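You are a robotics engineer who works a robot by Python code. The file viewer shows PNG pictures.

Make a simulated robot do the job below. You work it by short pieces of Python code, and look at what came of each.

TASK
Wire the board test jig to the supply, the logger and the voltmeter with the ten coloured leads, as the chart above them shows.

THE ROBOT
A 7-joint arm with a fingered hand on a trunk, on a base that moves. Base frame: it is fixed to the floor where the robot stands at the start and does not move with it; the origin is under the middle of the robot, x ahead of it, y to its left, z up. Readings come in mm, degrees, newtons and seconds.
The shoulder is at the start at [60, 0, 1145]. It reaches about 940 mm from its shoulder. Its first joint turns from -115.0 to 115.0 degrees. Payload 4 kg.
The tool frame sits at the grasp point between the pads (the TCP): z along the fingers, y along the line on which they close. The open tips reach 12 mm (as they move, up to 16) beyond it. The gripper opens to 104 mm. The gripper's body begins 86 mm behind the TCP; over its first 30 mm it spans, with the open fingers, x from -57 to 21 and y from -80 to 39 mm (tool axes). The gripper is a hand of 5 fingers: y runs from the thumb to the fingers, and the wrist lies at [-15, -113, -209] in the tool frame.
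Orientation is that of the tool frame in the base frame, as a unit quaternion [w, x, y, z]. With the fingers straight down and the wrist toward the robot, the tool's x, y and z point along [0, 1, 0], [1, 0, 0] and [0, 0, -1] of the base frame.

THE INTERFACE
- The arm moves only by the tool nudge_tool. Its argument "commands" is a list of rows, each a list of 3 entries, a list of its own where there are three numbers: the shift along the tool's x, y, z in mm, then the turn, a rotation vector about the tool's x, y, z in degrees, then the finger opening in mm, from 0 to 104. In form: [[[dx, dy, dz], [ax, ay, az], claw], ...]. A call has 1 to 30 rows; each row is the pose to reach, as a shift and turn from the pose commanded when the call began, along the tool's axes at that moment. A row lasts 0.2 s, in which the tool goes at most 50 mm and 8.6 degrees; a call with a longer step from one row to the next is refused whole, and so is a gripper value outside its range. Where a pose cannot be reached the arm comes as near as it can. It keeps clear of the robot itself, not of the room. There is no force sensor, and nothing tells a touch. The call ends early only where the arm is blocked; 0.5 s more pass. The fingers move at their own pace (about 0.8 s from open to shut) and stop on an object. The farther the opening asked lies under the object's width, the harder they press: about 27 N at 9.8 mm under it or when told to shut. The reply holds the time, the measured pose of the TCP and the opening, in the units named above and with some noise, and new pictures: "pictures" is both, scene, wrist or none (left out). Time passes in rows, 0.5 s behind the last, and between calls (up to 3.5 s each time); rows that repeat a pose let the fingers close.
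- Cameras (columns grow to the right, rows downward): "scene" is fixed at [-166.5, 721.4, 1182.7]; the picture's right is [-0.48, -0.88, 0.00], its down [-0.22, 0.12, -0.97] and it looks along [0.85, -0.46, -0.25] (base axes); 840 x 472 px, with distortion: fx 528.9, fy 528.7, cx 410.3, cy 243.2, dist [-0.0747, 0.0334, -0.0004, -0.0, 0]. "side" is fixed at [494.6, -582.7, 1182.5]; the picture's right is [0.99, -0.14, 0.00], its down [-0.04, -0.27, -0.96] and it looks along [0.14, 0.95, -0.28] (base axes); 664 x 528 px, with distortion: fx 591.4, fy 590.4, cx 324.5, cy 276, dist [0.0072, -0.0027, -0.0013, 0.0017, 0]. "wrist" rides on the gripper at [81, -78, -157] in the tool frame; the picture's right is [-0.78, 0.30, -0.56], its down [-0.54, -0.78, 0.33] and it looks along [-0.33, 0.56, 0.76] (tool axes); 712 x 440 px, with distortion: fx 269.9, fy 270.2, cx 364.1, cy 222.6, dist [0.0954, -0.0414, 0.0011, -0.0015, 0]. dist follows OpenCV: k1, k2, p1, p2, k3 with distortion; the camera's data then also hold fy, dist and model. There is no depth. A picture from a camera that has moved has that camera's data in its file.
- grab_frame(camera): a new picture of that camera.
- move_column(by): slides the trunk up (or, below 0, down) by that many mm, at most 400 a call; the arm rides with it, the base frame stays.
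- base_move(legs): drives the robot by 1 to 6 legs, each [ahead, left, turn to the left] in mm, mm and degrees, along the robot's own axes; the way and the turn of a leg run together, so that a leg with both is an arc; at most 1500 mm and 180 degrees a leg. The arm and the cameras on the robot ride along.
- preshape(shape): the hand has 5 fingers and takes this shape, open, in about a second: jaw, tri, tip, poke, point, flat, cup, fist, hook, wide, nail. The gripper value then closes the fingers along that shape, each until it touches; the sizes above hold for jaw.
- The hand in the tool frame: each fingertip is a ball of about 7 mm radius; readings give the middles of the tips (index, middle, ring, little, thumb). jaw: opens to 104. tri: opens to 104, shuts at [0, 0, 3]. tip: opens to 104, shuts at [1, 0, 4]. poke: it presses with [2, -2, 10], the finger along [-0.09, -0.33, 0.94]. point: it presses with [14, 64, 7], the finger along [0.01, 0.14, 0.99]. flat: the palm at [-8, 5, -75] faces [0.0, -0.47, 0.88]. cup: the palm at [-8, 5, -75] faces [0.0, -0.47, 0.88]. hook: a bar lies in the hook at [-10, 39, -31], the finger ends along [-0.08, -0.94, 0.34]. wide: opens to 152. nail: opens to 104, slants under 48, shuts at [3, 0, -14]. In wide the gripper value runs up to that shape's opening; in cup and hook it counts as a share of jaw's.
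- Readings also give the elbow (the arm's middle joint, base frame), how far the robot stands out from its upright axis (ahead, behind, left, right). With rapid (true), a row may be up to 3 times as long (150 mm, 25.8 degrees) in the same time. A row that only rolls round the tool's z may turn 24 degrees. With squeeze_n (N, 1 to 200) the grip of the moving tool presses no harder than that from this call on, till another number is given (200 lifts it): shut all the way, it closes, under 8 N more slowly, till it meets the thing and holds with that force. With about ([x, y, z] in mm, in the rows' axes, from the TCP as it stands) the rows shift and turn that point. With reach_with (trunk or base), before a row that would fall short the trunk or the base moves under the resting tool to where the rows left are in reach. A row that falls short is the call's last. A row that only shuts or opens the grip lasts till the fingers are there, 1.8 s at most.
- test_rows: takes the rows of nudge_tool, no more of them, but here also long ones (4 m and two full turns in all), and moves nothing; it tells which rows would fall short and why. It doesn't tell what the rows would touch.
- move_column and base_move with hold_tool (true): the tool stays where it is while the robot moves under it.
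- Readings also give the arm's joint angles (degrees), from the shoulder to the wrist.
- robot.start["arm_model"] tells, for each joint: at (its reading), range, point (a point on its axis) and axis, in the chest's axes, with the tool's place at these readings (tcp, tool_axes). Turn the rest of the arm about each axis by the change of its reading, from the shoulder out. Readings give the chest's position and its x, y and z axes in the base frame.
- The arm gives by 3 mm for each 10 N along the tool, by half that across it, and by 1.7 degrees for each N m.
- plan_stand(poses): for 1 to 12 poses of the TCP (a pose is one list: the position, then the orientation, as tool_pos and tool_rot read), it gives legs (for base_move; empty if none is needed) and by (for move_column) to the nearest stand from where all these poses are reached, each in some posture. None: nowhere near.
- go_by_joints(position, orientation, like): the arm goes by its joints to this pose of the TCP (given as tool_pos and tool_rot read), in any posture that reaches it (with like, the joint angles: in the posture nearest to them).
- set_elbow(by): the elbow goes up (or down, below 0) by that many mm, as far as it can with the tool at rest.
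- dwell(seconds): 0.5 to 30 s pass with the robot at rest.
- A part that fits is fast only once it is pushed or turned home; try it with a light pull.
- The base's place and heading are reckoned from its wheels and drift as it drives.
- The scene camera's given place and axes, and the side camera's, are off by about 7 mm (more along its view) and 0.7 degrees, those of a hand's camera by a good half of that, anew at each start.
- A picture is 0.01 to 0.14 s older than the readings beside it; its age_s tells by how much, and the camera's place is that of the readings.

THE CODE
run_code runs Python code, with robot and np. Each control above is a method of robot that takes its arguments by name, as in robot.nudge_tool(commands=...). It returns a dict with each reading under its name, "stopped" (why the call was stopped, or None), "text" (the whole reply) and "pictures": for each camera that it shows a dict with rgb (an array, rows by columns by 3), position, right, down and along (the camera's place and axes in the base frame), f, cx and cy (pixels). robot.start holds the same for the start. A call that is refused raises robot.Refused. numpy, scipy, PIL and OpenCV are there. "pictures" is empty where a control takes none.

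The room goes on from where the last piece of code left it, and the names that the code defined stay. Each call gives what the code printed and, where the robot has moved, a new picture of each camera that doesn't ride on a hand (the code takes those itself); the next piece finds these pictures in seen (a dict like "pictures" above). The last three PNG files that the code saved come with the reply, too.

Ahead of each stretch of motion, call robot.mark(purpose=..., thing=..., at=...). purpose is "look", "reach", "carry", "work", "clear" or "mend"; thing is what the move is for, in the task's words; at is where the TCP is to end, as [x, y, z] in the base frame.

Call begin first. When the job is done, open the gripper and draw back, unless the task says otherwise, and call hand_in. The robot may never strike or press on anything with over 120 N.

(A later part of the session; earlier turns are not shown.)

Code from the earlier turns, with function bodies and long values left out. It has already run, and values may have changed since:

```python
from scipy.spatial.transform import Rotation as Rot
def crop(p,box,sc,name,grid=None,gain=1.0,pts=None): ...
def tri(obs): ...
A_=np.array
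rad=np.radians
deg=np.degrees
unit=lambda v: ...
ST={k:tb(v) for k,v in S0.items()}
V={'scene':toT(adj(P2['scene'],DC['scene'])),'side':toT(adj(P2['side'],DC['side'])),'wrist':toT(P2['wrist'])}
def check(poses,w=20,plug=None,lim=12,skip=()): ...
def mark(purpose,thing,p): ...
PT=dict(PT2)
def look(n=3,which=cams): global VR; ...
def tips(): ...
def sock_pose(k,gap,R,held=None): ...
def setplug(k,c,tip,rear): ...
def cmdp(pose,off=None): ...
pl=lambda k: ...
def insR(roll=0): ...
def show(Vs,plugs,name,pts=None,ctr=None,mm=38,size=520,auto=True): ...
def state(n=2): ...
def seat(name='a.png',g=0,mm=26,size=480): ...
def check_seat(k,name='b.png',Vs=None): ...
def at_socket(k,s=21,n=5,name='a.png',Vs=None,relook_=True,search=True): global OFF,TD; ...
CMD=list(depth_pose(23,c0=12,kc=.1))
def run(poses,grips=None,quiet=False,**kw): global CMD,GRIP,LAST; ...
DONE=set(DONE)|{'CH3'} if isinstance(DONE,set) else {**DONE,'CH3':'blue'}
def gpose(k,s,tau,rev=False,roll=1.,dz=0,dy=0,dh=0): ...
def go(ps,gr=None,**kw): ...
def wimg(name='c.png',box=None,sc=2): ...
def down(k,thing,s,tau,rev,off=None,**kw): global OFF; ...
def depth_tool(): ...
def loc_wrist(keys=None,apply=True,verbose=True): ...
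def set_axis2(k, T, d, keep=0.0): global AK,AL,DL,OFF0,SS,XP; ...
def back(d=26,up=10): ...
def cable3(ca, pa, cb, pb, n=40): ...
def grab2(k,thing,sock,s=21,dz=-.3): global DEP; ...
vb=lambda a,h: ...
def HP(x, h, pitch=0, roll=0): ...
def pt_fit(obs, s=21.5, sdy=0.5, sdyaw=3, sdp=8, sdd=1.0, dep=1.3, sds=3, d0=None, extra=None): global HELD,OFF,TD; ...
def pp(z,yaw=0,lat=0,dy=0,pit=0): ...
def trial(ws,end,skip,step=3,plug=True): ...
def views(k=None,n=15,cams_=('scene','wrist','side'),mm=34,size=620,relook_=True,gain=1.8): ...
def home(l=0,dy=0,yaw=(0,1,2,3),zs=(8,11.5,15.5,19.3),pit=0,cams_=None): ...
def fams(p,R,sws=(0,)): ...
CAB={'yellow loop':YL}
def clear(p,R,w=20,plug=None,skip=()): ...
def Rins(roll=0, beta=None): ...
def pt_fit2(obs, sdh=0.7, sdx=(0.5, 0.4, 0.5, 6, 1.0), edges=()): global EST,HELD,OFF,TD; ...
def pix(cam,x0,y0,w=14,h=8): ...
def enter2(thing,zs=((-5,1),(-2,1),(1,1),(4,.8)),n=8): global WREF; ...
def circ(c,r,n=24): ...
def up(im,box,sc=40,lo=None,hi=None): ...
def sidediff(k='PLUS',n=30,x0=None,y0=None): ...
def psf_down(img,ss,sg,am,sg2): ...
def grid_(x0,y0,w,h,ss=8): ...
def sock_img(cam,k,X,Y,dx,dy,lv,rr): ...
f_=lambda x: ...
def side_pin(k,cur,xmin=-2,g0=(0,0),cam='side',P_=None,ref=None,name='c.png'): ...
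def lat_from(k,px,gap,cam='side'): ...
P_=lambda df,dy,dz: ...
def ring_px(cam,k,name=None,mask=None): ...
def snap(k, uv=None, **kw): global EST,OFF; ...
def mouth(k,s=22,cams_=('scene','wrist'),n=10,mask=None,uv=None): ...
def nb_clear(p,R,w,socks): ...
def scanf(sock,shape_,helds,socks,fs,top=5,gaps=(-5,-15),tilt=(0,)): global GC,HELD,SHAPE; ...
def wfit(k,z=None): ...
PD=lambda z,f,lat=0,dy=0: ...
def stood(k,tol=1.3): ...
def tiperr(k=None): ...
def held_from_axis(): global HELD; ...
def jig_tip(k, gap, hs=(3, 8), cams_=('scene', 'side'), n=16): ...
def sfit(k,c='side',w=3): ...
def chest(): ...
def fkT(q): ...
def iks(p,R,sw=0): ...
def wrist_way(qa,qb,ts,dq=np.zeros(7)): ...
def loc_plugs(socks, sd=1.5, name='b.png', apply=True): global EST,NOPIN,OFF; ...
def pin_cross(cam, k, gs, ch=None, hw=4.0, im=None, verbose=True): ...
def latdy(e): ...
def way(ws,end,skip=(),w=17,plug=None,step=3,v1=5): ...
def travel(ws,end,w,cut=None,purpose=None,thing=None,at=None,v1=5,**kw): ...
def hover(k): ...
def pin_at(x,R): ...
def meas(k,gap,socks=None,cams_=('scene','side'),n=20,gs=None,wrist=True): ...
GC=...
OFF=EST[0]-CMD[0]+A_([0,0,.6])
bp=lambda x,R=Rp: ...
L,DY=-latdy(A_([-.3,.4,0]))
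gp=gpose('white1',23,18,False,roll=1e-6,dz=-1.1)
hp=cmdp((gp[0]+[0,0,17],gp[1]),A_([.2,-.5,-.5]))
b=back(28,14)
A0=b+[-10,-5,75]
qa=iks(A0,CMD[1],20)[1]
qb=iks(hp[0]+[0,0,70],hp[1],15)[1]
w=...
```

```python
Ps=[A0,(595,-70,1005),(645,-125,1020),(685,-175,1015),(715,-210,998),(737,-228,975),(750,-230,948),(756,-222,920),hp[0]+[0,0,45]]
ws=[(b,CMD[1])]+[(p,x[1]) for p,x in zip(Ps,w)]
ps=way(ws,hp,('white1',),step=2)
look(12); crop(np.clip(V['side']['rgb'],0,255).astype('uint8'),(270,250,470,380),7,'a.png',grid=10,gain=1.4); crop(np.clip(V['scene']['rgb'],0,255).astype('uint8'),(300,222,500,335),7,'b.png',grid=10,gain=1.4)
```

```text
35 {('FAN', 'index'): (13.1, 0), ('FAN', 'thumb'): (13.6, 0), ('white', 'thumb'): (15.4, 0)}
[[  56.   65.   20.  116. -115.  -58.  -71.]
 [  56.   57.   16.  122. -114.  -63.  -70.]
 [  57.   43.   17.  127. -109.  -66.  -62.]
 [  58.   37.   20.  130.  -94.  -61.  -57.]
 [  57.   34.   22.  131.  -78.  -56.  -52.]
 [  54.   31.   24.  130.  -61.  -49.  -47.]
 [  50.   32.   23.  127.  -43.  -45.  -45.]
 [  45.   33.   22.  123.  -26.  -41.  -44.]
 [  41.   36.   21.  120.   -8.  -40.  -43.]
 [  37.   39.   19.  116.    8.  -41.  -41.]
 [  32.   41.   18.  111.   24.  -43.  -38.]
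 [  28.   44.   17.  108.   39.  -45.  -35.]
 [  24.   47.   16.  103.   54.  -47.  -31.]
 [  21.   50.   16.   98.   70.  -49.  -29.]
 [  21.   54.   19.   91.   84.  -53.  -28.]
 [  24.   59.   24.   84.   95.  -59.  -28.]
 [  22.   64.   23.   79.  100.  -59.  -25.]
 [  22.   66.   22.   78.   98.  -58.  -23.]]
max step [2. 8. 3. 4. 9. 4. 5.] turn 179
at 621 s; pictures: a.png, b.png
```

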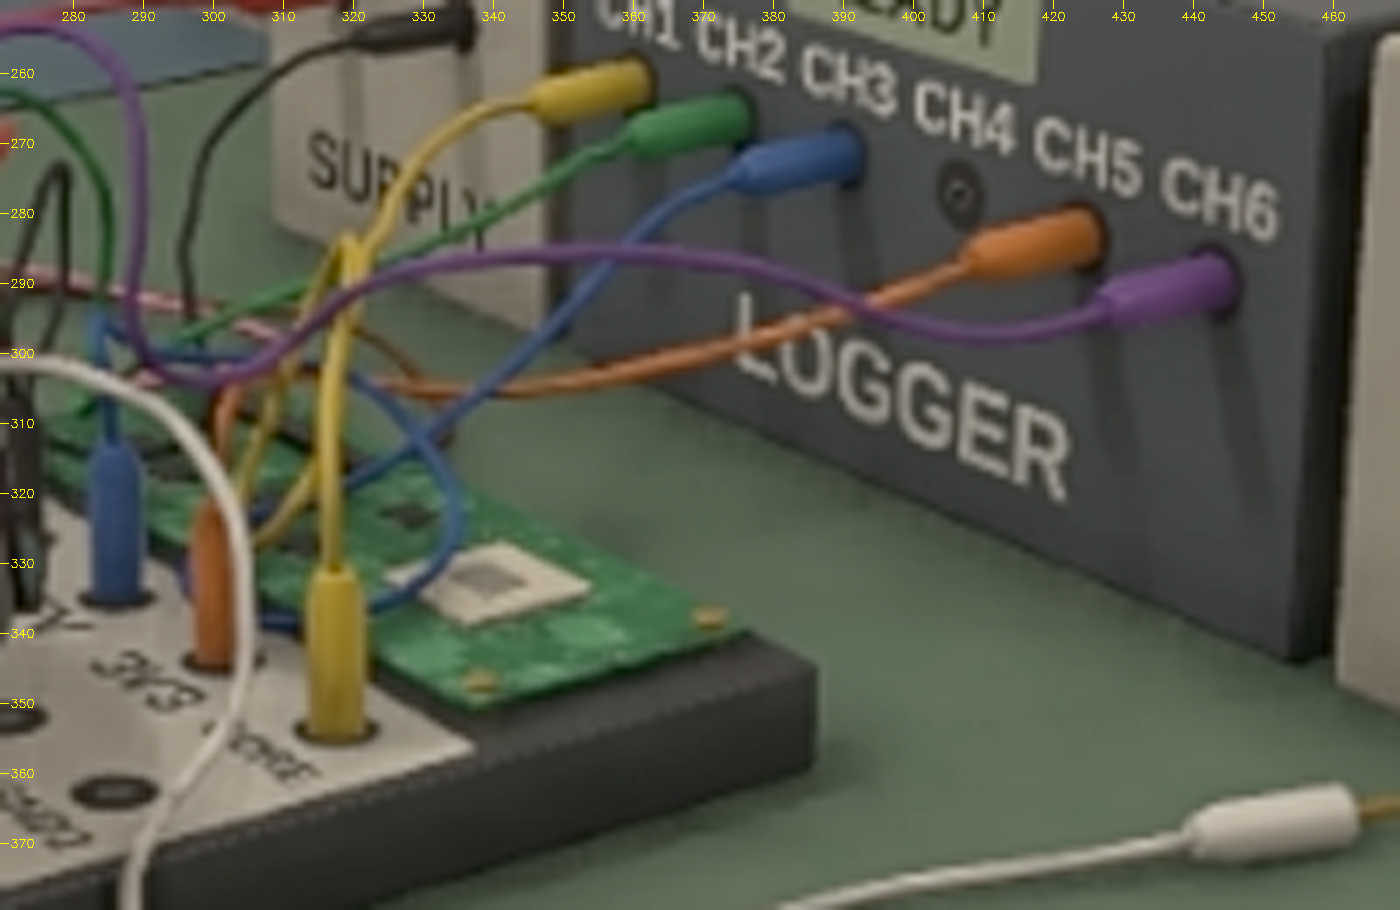

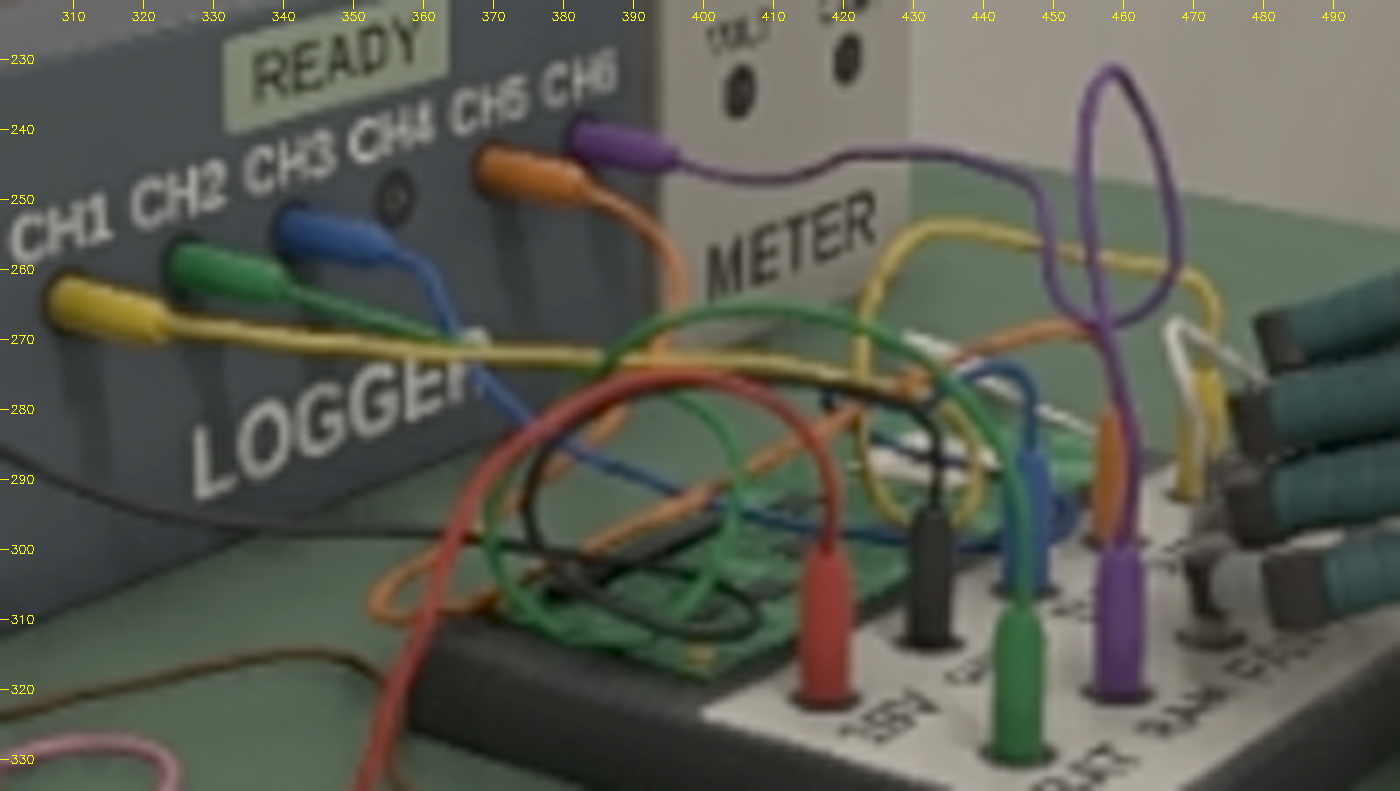

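```python
pu=cable3('side',[(427,294),(410,298),(393,293),(380,289),(360,286),(335,286),(320,290)],'scene',[(396,244),(408,247),(417,245),(425,243),(438,244),(447,248),(450,258)]); print(pu)
p2=[tri([(V['side'],a),(V['scene'],b_)]) for a,b_ in (((299,304),(458,268)),((289,285),(467,256)),((274,254),(459,231)))]; print(p2)
CAB['purple']=np.vstack([pu[:,:3],[x[0] for x in p2],[(570,20,935),(560,26,885)]])
CAB['orange']=A_([(800,-81,904),(775,-75,895),(760,-45,870)],float); CAB['blue']=A_([(800,3,904),(780,5,898),(740,5,870)],float)
ps=way(ws,hp,('white1',),step=40)
```

```text
[[ 800.2 -124.2  904.6    0. ]
 [ 764.  -125.6  905.6    0. ]
 [ 741.4 -112.8  914.4    0. ]
 [ 724.4 -103.   921.2    0. ]
 [ 694.7  -92.9  928.8    0. ]
 [ 659.6  -79.2  931.7    0. ]
 [ 641.3  -67.4  926.     0.1]]
[(array([612.94, -54.18, 905.78]), [array([-0.2,  0.5]), array([-0.2, -0.4])]), (array([596.38, -52.16, 934.02]), [array([-1.2,  2.6]), array([-1. , -2.1])]), (array([593.38, -21.75, 978.94]), [array([ 0.3, -0.9]), array([0.3, 0.8])])]
35 {('purple', 'wrist'): (5.0, 33), ('FAN', 'index'): (13.1, 0), ('FAN', 'thumb'): (13.6, 0), ('white', 'thumb'): (15.4, 0)}
[[  56.   65.   20.  116. -115.  -58.  -71.]
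 [  22.   66.   22.   78.   98.  -58.  -23.]]
max step [2. 8. 3. 4. 9. 4. 5.] turn 179
at 621 s; pictures: none, as the robot has not moved
```

```python
mark('clear','white lead in FAN',b); run([pp(13.3,.5,L,DY)],17,quiet=True)
if travel(ws,hp,17,18,'reach','white lead',gp[0]): hover('white1'); check_seat('FAN')
```

```text
at [ 716.79 -209.65  997.2 ] err [1.2  0.58 0.17] grip 16.7 q [ 44.  38.  26. 118.   2. -40. -47.]
at [ 758.77 -212.53  829.5 ] err [-0.33  0.32 -0.73] grip 16.7 q [ 30.  70.  35.  78.  88. -66. -22.]
loc: none
est-cmd [-0.73  0.28 -1.54]
white1 [ 794.67 -221.6   826.61] head -16.3
  gap -2.1 dir [-0.02 -0.02 -1.  ] step 0.15 [0.34 0.46 0.22 0.8  0.62]
at 631 s; pictures: scene, side, a.png, b.png
```

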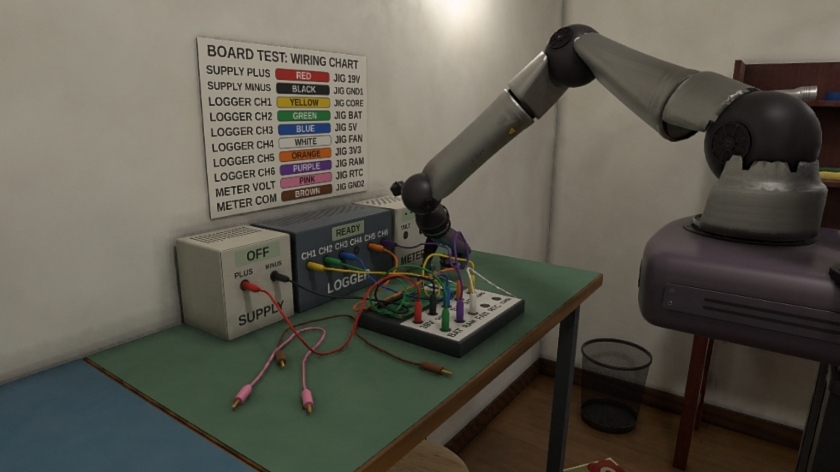

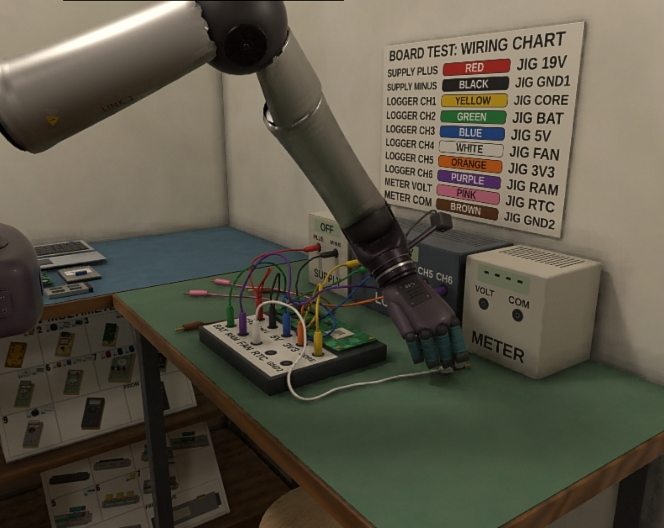

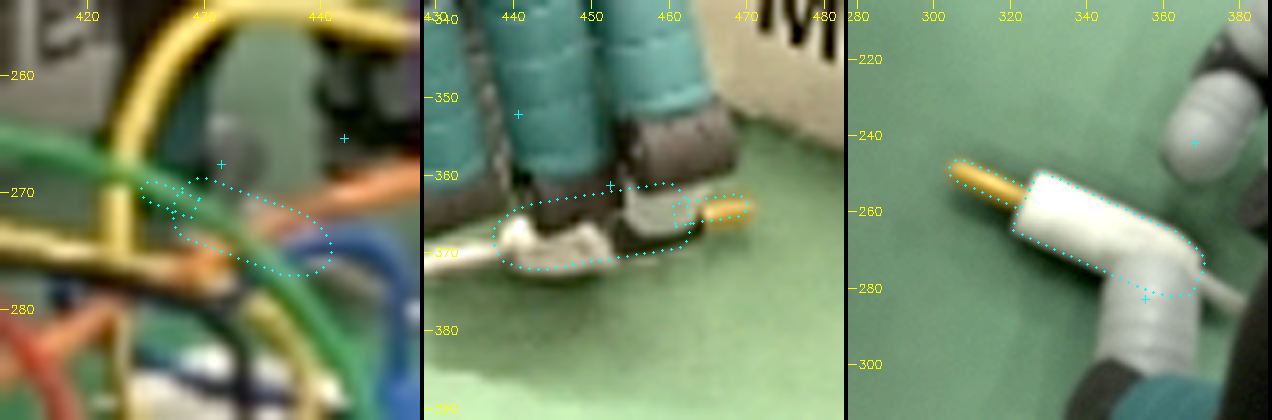

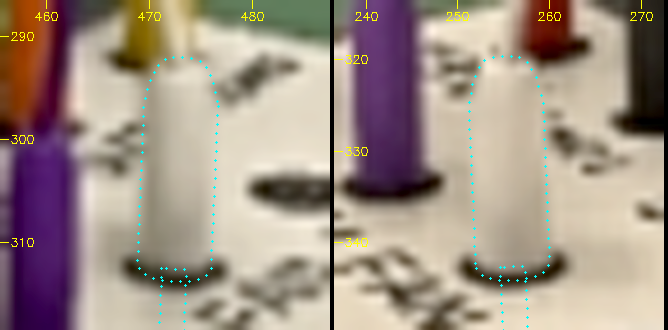

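```python
down('white1','white lead',22.5,18,False,roll=1e-6,dz=-1.0)
if stood('white1'): print(grab2('white1','white lead','CH4',s=22.5))
else: show(V,[pl('white1')],'a.png',tips(),mm=40,size=420)
```

```text
loc: none
  give [ 1.99 -0.31  1.7 ] tips z [828.98 829.83] lateral [ 14.45 -16.75] s [20.23 20.9 ] span 31.2 [  3.1  14.7 -14.2   2.7 -16.5 -15.2]
white1 [ 795.57 -221.81  826.62] head -16.6
s [21.1  21.89] lateral [ 14.65 -16.55] z [828.98 829.83]
at 633 s; pictures: scene, side, a.png
```

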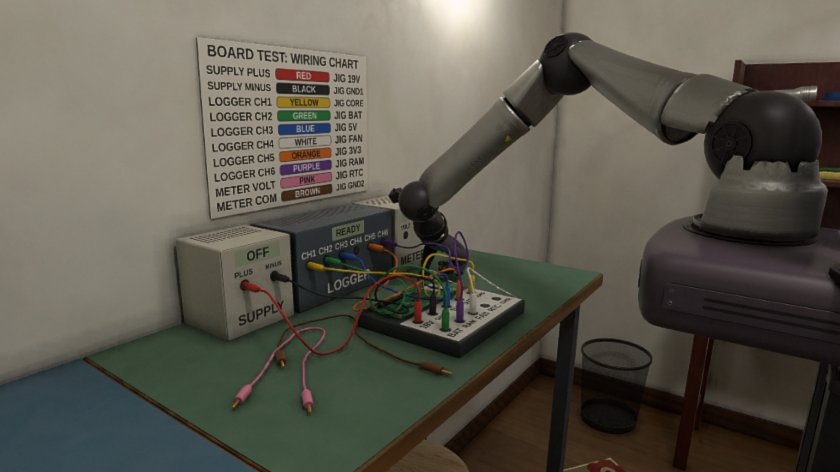

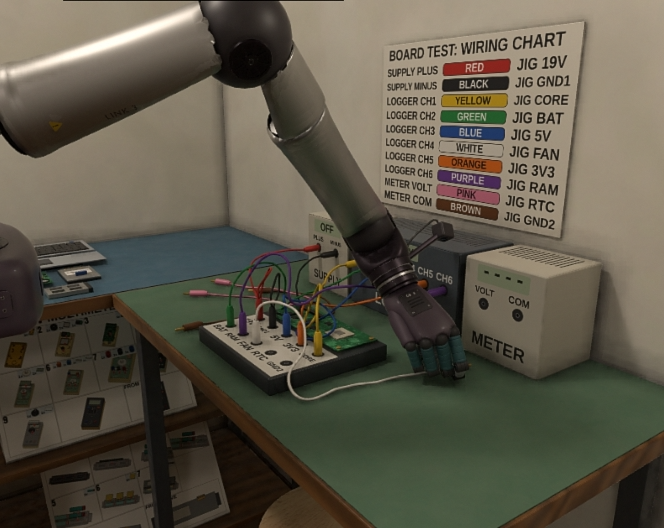

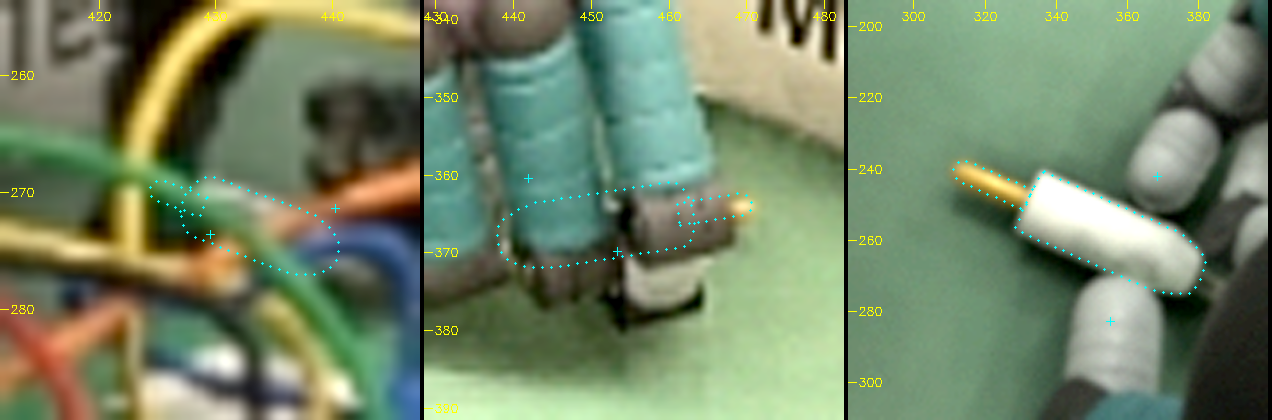

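```python
print(check([(EST[0]-[0,0,1.5],EST[1])],18,None,20,skip=('white1',)))
run([(CMD[0]+[-.8,0,-1.3],CMD[1])],17,quiet=True)
print(grab2('white1','white lead','CH4',s=22.5))
```

```text
{('purple', 'wrist'): (-7.2, 0), ('table', 'index'): (0.2, 0), ('table', 'thumb'): (1.0, 0), ('table', 'ring'): (7.6, 0), ('table', 'mid'): (8.4, 0), ('table', 'lit'): (12.2, 0), ('instr', 'cam'): (19.0, 0)}
loc: none
lifted: span 22.0 grip 7.9
dir [ 0.95 -0.3  -0.07] pitch 22.0 yaw 1.1 step 0.01 [0.08 0.2  0.39 0.09 0.38] s [22.14 23.19] past axis [1.72 0.09] y [ 11.1 -10.8]
depth -0.1
True
at 636 s; pictures: scene, side, a.png
```

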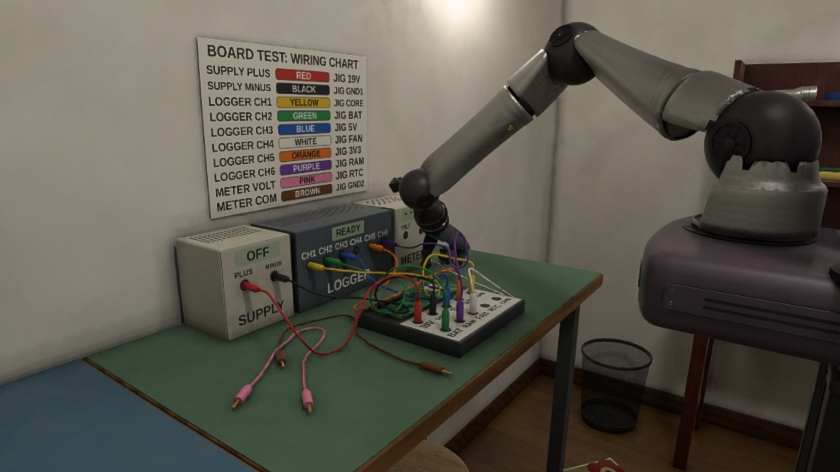

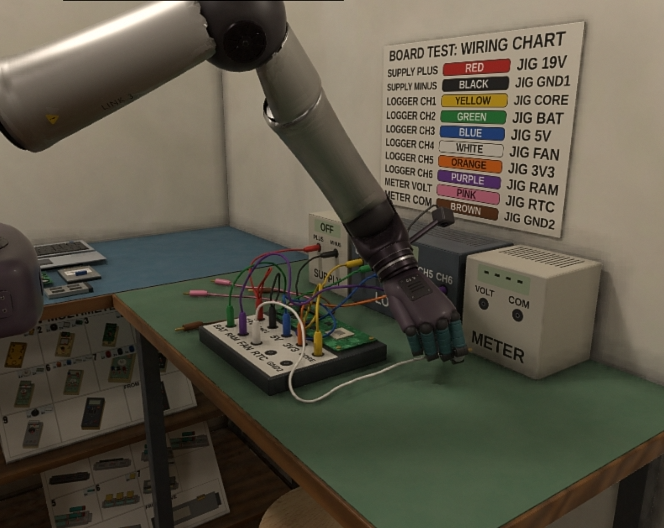

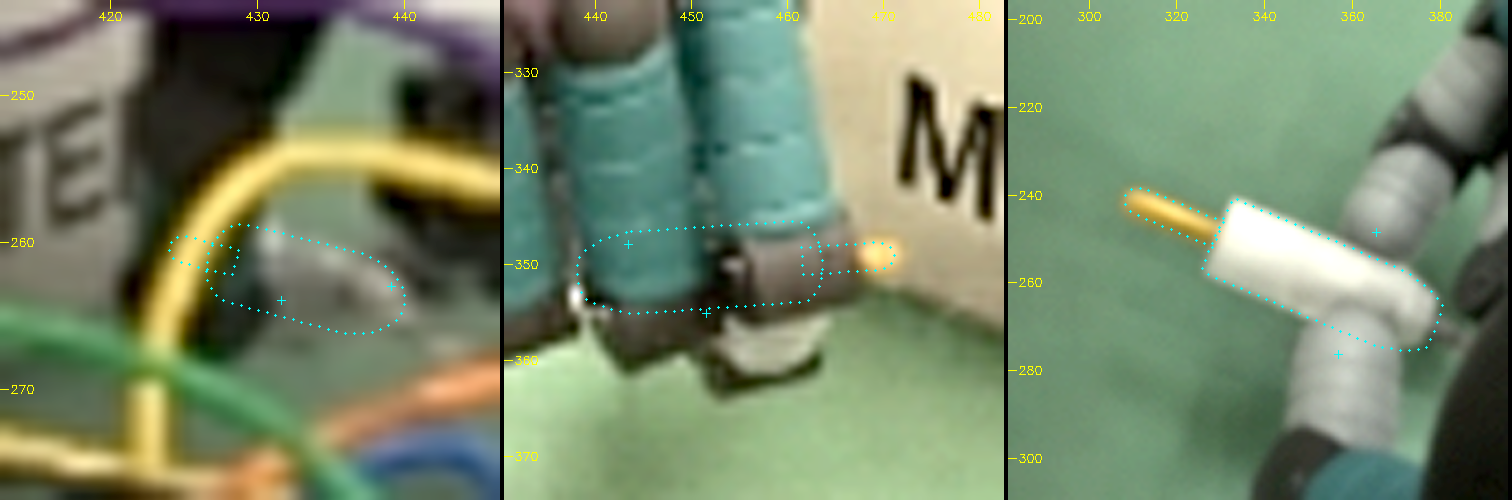

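```python
PT.pop('white1',None)
dd=unit([np.cos(rad(19.5)),.005,np.sin(rad(19.5))]); HELD=(GC+[0,-.4,0]+A_([-dd[2],0,dd[0]])*1.3+dd*(15+22.6),dd)
for ro in (0,2,4,6):
    R=insR(ro); print(ro,[nb_clear(sock_pose('CH4',g,R)[0],R,7,['CH3','CH5']) for g in (-15,)])
Rs=insR(3.5); end=cmdp(sock_pose('CH4',13,Rs),A_([-.4,.3,-.6]))
ws=[HP((752,-218,905),-16,0,0),HP((738,-205,1020),-14,8,0),HP((738,-120,1150),-8,15,-2),HP((742,-15,1130),0,10,-3),HP((765,-30,1000),0,0,-3.5),(end[0]+[-8,0,32],Rs)]
ps=trial(ws,end,())
```

```text
0 [{'CH3': (-2.2, 'thumb'), 'CH3cord': (3.5, 'thumb'), 'CH5': (1.1, 'index'), 'CH5cord': (2.3, 'mid')}]
2 [{'CH3': (-1.3, 'thumb'), 'CH3cord': (4.3, 'thumb'), 'CH5': (-0.0, 'index'), 'CH5cord': (1.1, 'mid')}]
4 [{'CH3': (-0.3, 'thumb'), 'CH3cord': (5.2, 'thumb'), 'CH5': (-1.1, 'index'), 'CH5cord': (-0.1, 'mid')}]
6 [{'CH3': (0.8, 'thumb'), 'CH3cord': (6.1, 'thumb'), 'CH5': (-2.2, 'index'), 'CH5cord': (-1.2, 'mid')}]
19 {('orange', 'index'): (4.3, 18), ('CH3', 'thumb'): (7.1, 18), ('CH5', 'index'): (7.2, 18), ('blue', 'thumb'): (8.2, 18), ('orange', 'mid'): (8.5, 18), ('instr', 'pin'): (12.7, 18)} reach ok
[[ 30.  68.  35.  79.  90. -66. -23.]
 [ 35.  56.  41.  88.  90. -68. -23.]
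 [ 41.  42.  53.  96.  93. -70. -23.]
 [ 38.  36.  62.  96.  98. -74. -27.]
 [ 28.  47.  58.  92.  96. -77. -28.]
 [ 22.  59.  47.  87.  92. -71. -26.]
 [ 20.  64.  44.  84.  89. -69. -24.]]
max step [6. 6. 4. 4. 2. 2. 2.]
at 636 s; pictures: scene, side
```

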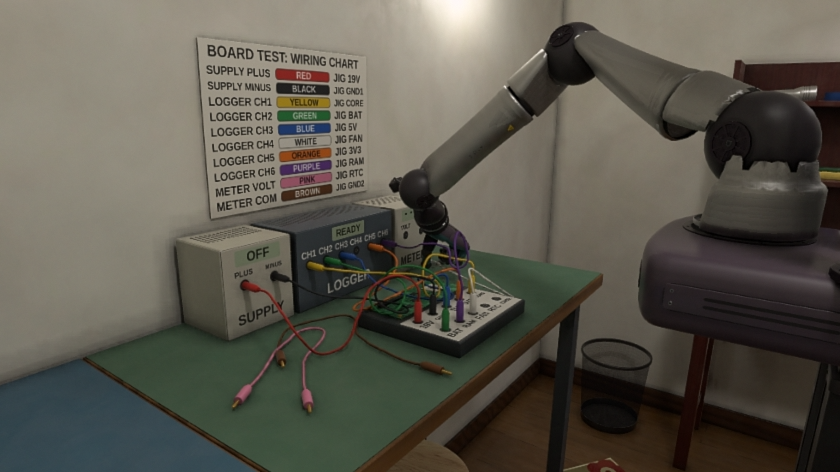

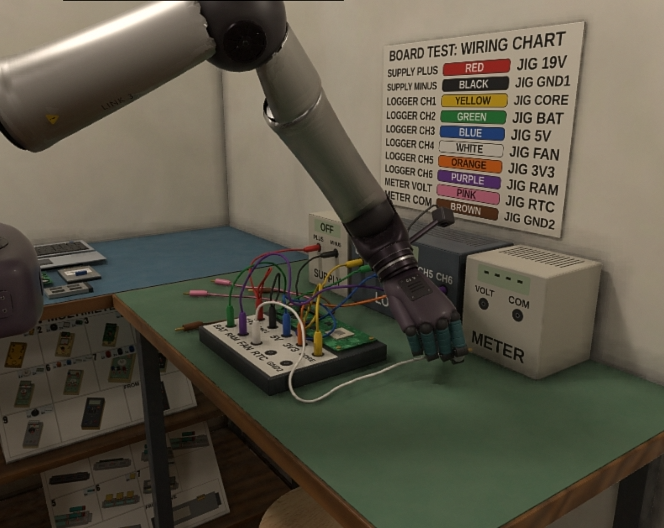

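```python
mark('carry','white lead to CH4',sock_pose('CH4',-15,Rs)[0]); go(ps,0,squeeze_n=10)
look(12); loc_wrist(); loc_plugs(['CH2','CH3','CH5']); T,d=at_socket('CH4',s=22.5,search=False,relook_=False); print('depth %.1f'%depth_tool()); wimg()
```

```text
at [789.28 -38.51 892.6 ] err [1.12 0.37 0.83] grip 7.2 q [ 19.  63.  42.  84.  90. -68. -24.]
loc: none
CH2 seen off by [-0.31 -0.61 -0.98]
CH3 seen off by [ 1.18 -0.74 -0.45]
CH5 seen off by [ 0.65 -0.61  0.21]
hand shift [-0.47  0.67 -0.08] res [array([-0.85, -0.03, -0.06]), array([0.68, 0.02, 0.04]), array([ 0.19, -0.01,  0.02])]
dir [ 1.    0.02 -0.07] pitch 23.5 yaw -0.7 step 0.00 [0.06 0.16 0.36 0.08 0.34] s [22.19 23.68] past axis [2.13 1.14] y [ 12.64 -10.76]
tip-socket [-11.23   3.05   0.5 ] angle 4.1
depth -0.4
at 640 s; pictures: scene, side, b.png, a.png, c.png
```

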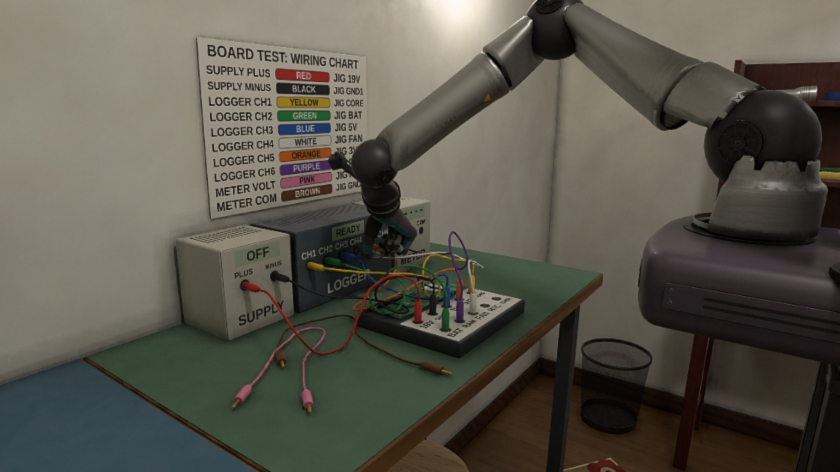

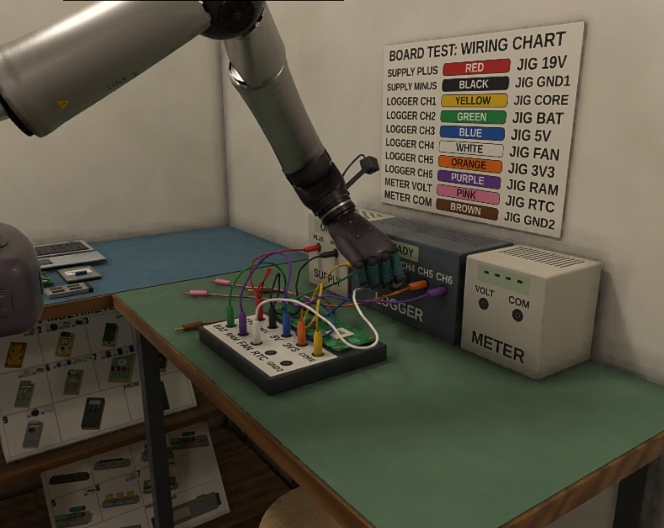

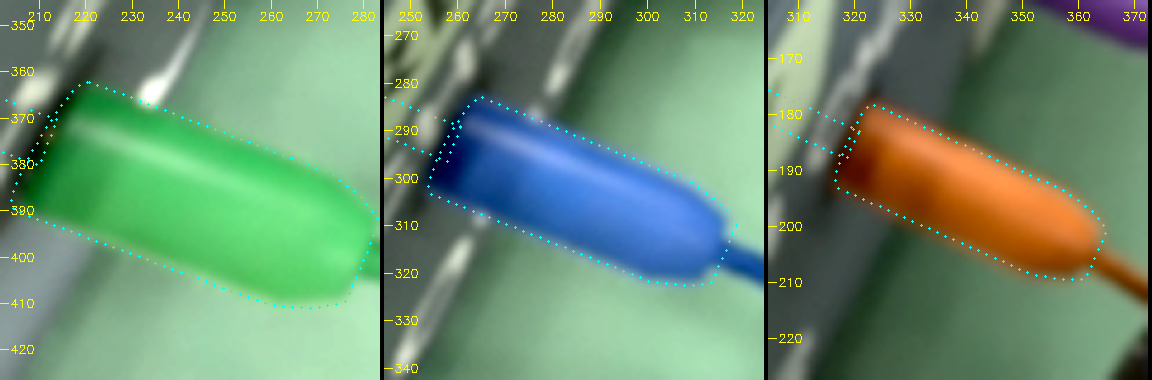

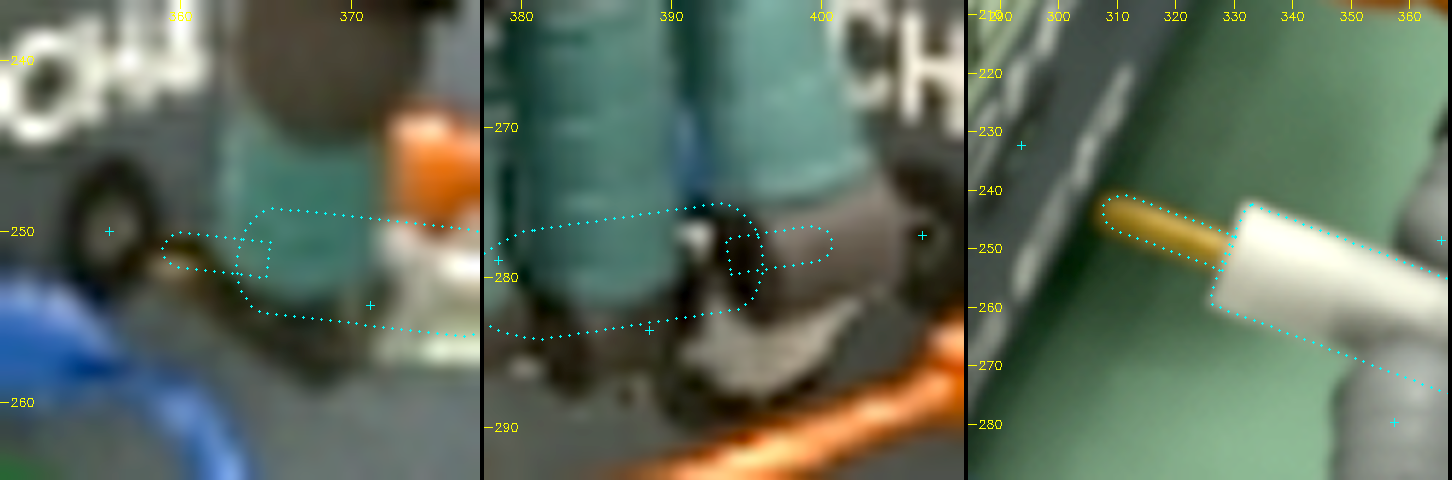

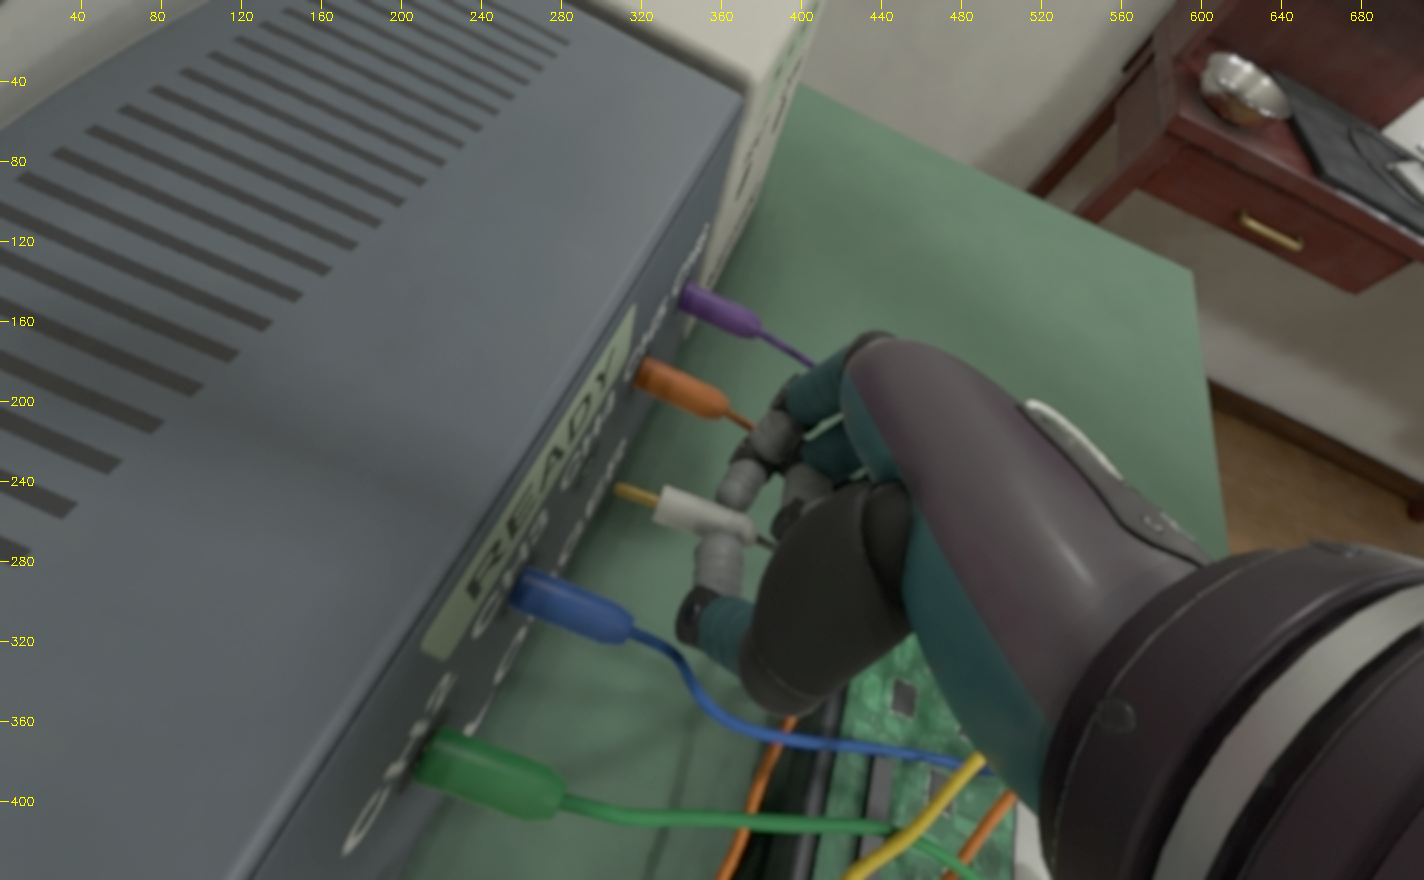

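```python
look(30); loc_wrist(verbose=False); loc_plugs(['CH2','CH3','CH5','CH6']); views('CH4',relook_=False,mm=36,gain=2.0)
```

```text
loc: none
CH2 seen off by [-0.3  -0.62 -0.98]
CH3 seen off by [ 1.16 -0.74 -0.47]
CH5 seen off by [ 0.65 -0.61  0.2 ]
CH6 seen off by [ 0.98 -0.82  0.5 ]
hand shift [-0.58  0.66 -0.4 ] res [array([-0.97, -0.08, -0.07]), array([0.52, 0.06, 0.03]), array([ 0.06,  0.12, -0.08]), array([ 0.41, -0.13,  0.14])]
scene [[359.2, 251.2], [365.2, 251.9], [379.5, 253.5], [355.9, 250.0]]
wrist [[307.6, 242.8], [329.2, 250.8], [379.0, 269.7], [293.4, 232.1]]
side [[400.4, 277.8], [393.7, 278.8], [377.8, 281.2], [406.7, 277.2]]
at 640 s; pictures: a.png, b.png, c.png
```

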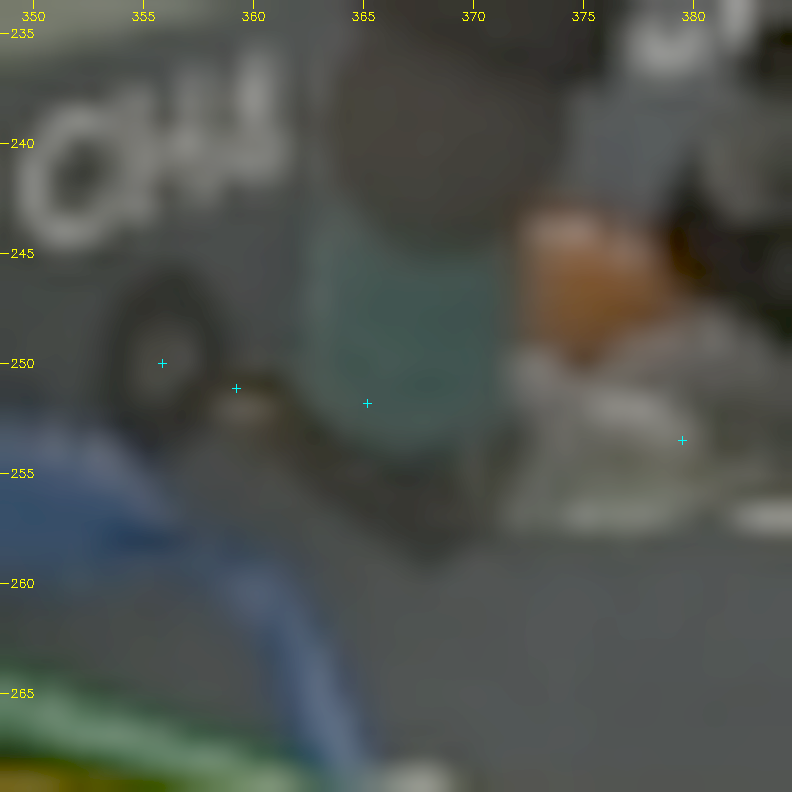

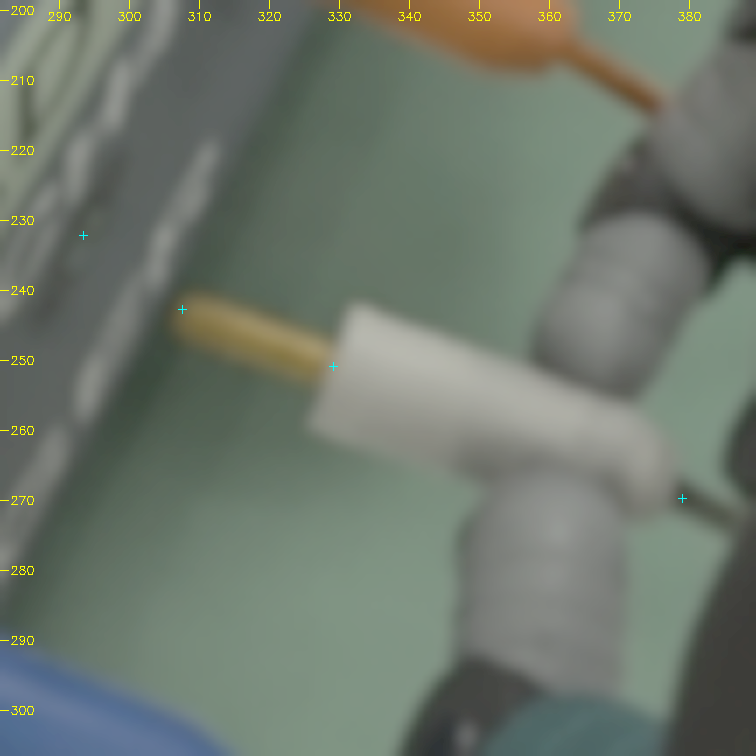

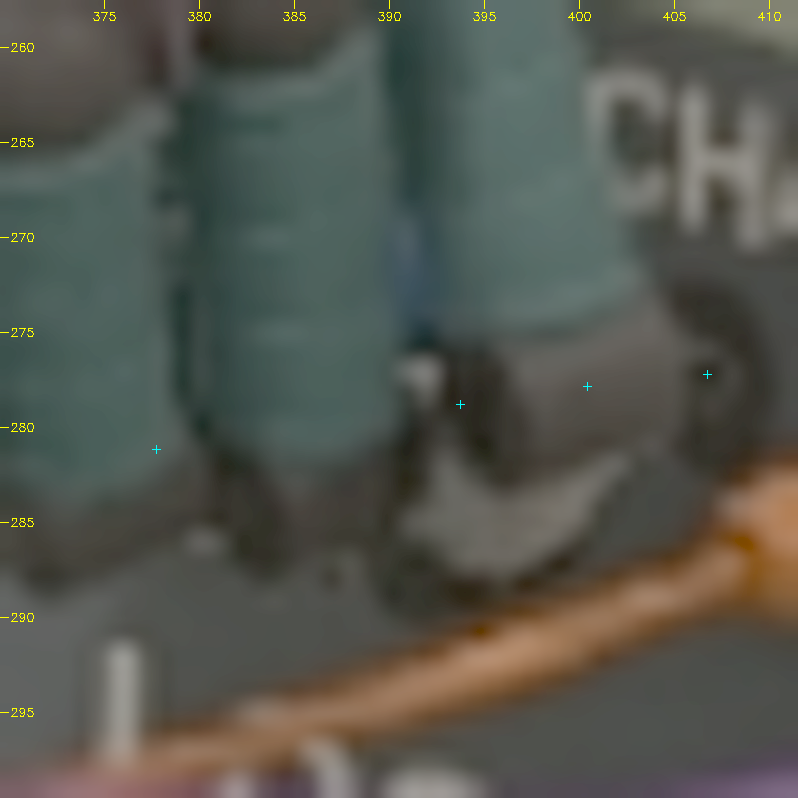

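```python
T,d=pt_fit([('scene',0,(358.6,251.7),.3),('scene',40,(375.8,254.3),.4),('wrist',0,(306.6,242.6),.5),('wrist',15,(328.5,250.8),.4),('wrist',50,(378,268.5),.6)],s=22.6,dep=1.3,d0=A_([1.,0,0]),sdp=4)
print(T-ST['CH4'],d,HELD); show(V,[(T,d)],'c.png',tips(),mm=28,ctr=T-d*13,size=480)
if deg(np.arccos(d[0]))<4.5 and np.linalg.norm((T-ST['CH4'])[1:])<4.5:
    set_axis2('CH4',T,d); held_from_axis(); print(nb_clear(*[(p+OFF,R) for p,R in [pp(15)]][0],7,['CH3','CH5'])); mark('work','white lead into CH4',pp(15)[0])
    run([pp(-8),pp(-3.6)],0,squeeze_n=14)
    x=meas('CH4',3.6,['CH2','CH3','CH5','CH6'],cams_=('scene',),gs={'wrist':[3,5,7,9,11],'scene':[2,3,4,5]},n=30)
```

```text
x [ 1.45  0.75 23.28  2.28 -2.1 ] sd [0.52 0.3  0.18 1.14 0.72] res [ 1.37 -0.6  -0.89 -0.98  0.19  0.7  -0.44  0.   -0.41  0.78] tip sd [0.18 0.35 0.62]
[-10.79   3.1   -0.61] [ 1.    0.05 -0.04] (array([37.92, -2.75,  1.11]), array([ 0.93, -0.04,  0.37]))
s 23.4 turn [ 0.   -2.11 -2.59] DL [-0. -0.  0.] {('CH5', 'mid'): (-3.9, 0), ('CH5', 'index'): (-3.3, 0), ('CH3', 'thumb'): (-1.7, 0), ('orange', 'mid'): (0.1, 0), ('orange', 'index'): (2.7, 0), ('blue', 'thumb'): (4.0, 0), ('orange', 'ring'): (6.5, 0)}
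{'CH3': (-0.2, 'thumb'), 'CH3cord': (5.4, 'thumb'), 'CH5': (-0.8, 'index'), 'CH5cord': (-0.3, 'mid')}
at [796.55 -41.16 892.9 ] err [ 0.82 -0.87  1.89] grip 7.1 q [ 18.  64.  42.  82.  90. -68. -21.]
loc: none
CH2 seen off by [-0.73 -0.56 -1.01]
CH3 seen off by [ 0.8  -0.72 -0.65]
CH5 seen off by [ 0.4  -0.6  -0.07]
CH6 seen off by [ 0.54 -0.66  0.29]
hand shift [-0.23  0.63 -0.12] res [array([-1.01, -0.06, -0.05]), array([0.54, 0.02, 0.02]), array([ 0.17,  0.11, -0.06]), array([ 0.31, -0.1 ,  0.1 ])]
scene across [ 0.   -0.34  0.94] at [np.float64(5.6), np.float64(6.6), np.float64(7.6), np.float64(8.6)] [0.49 0.5  0.64 0.41]
wrist across [ 0.   -0.93  0.36] at [np.float64(6.6), np.float64(8.6), np.float64(10.6), np.float64(12.6), np.float64(14.6)] [1.51 1.65 1.72 1.69 1.74]
offset [ 0.   -1.77 -0.06] res [0. 0.] lat,dy [-0.03  1.77]
at 641 s; pictures: scene, side, c.png, b.png, a.png
```

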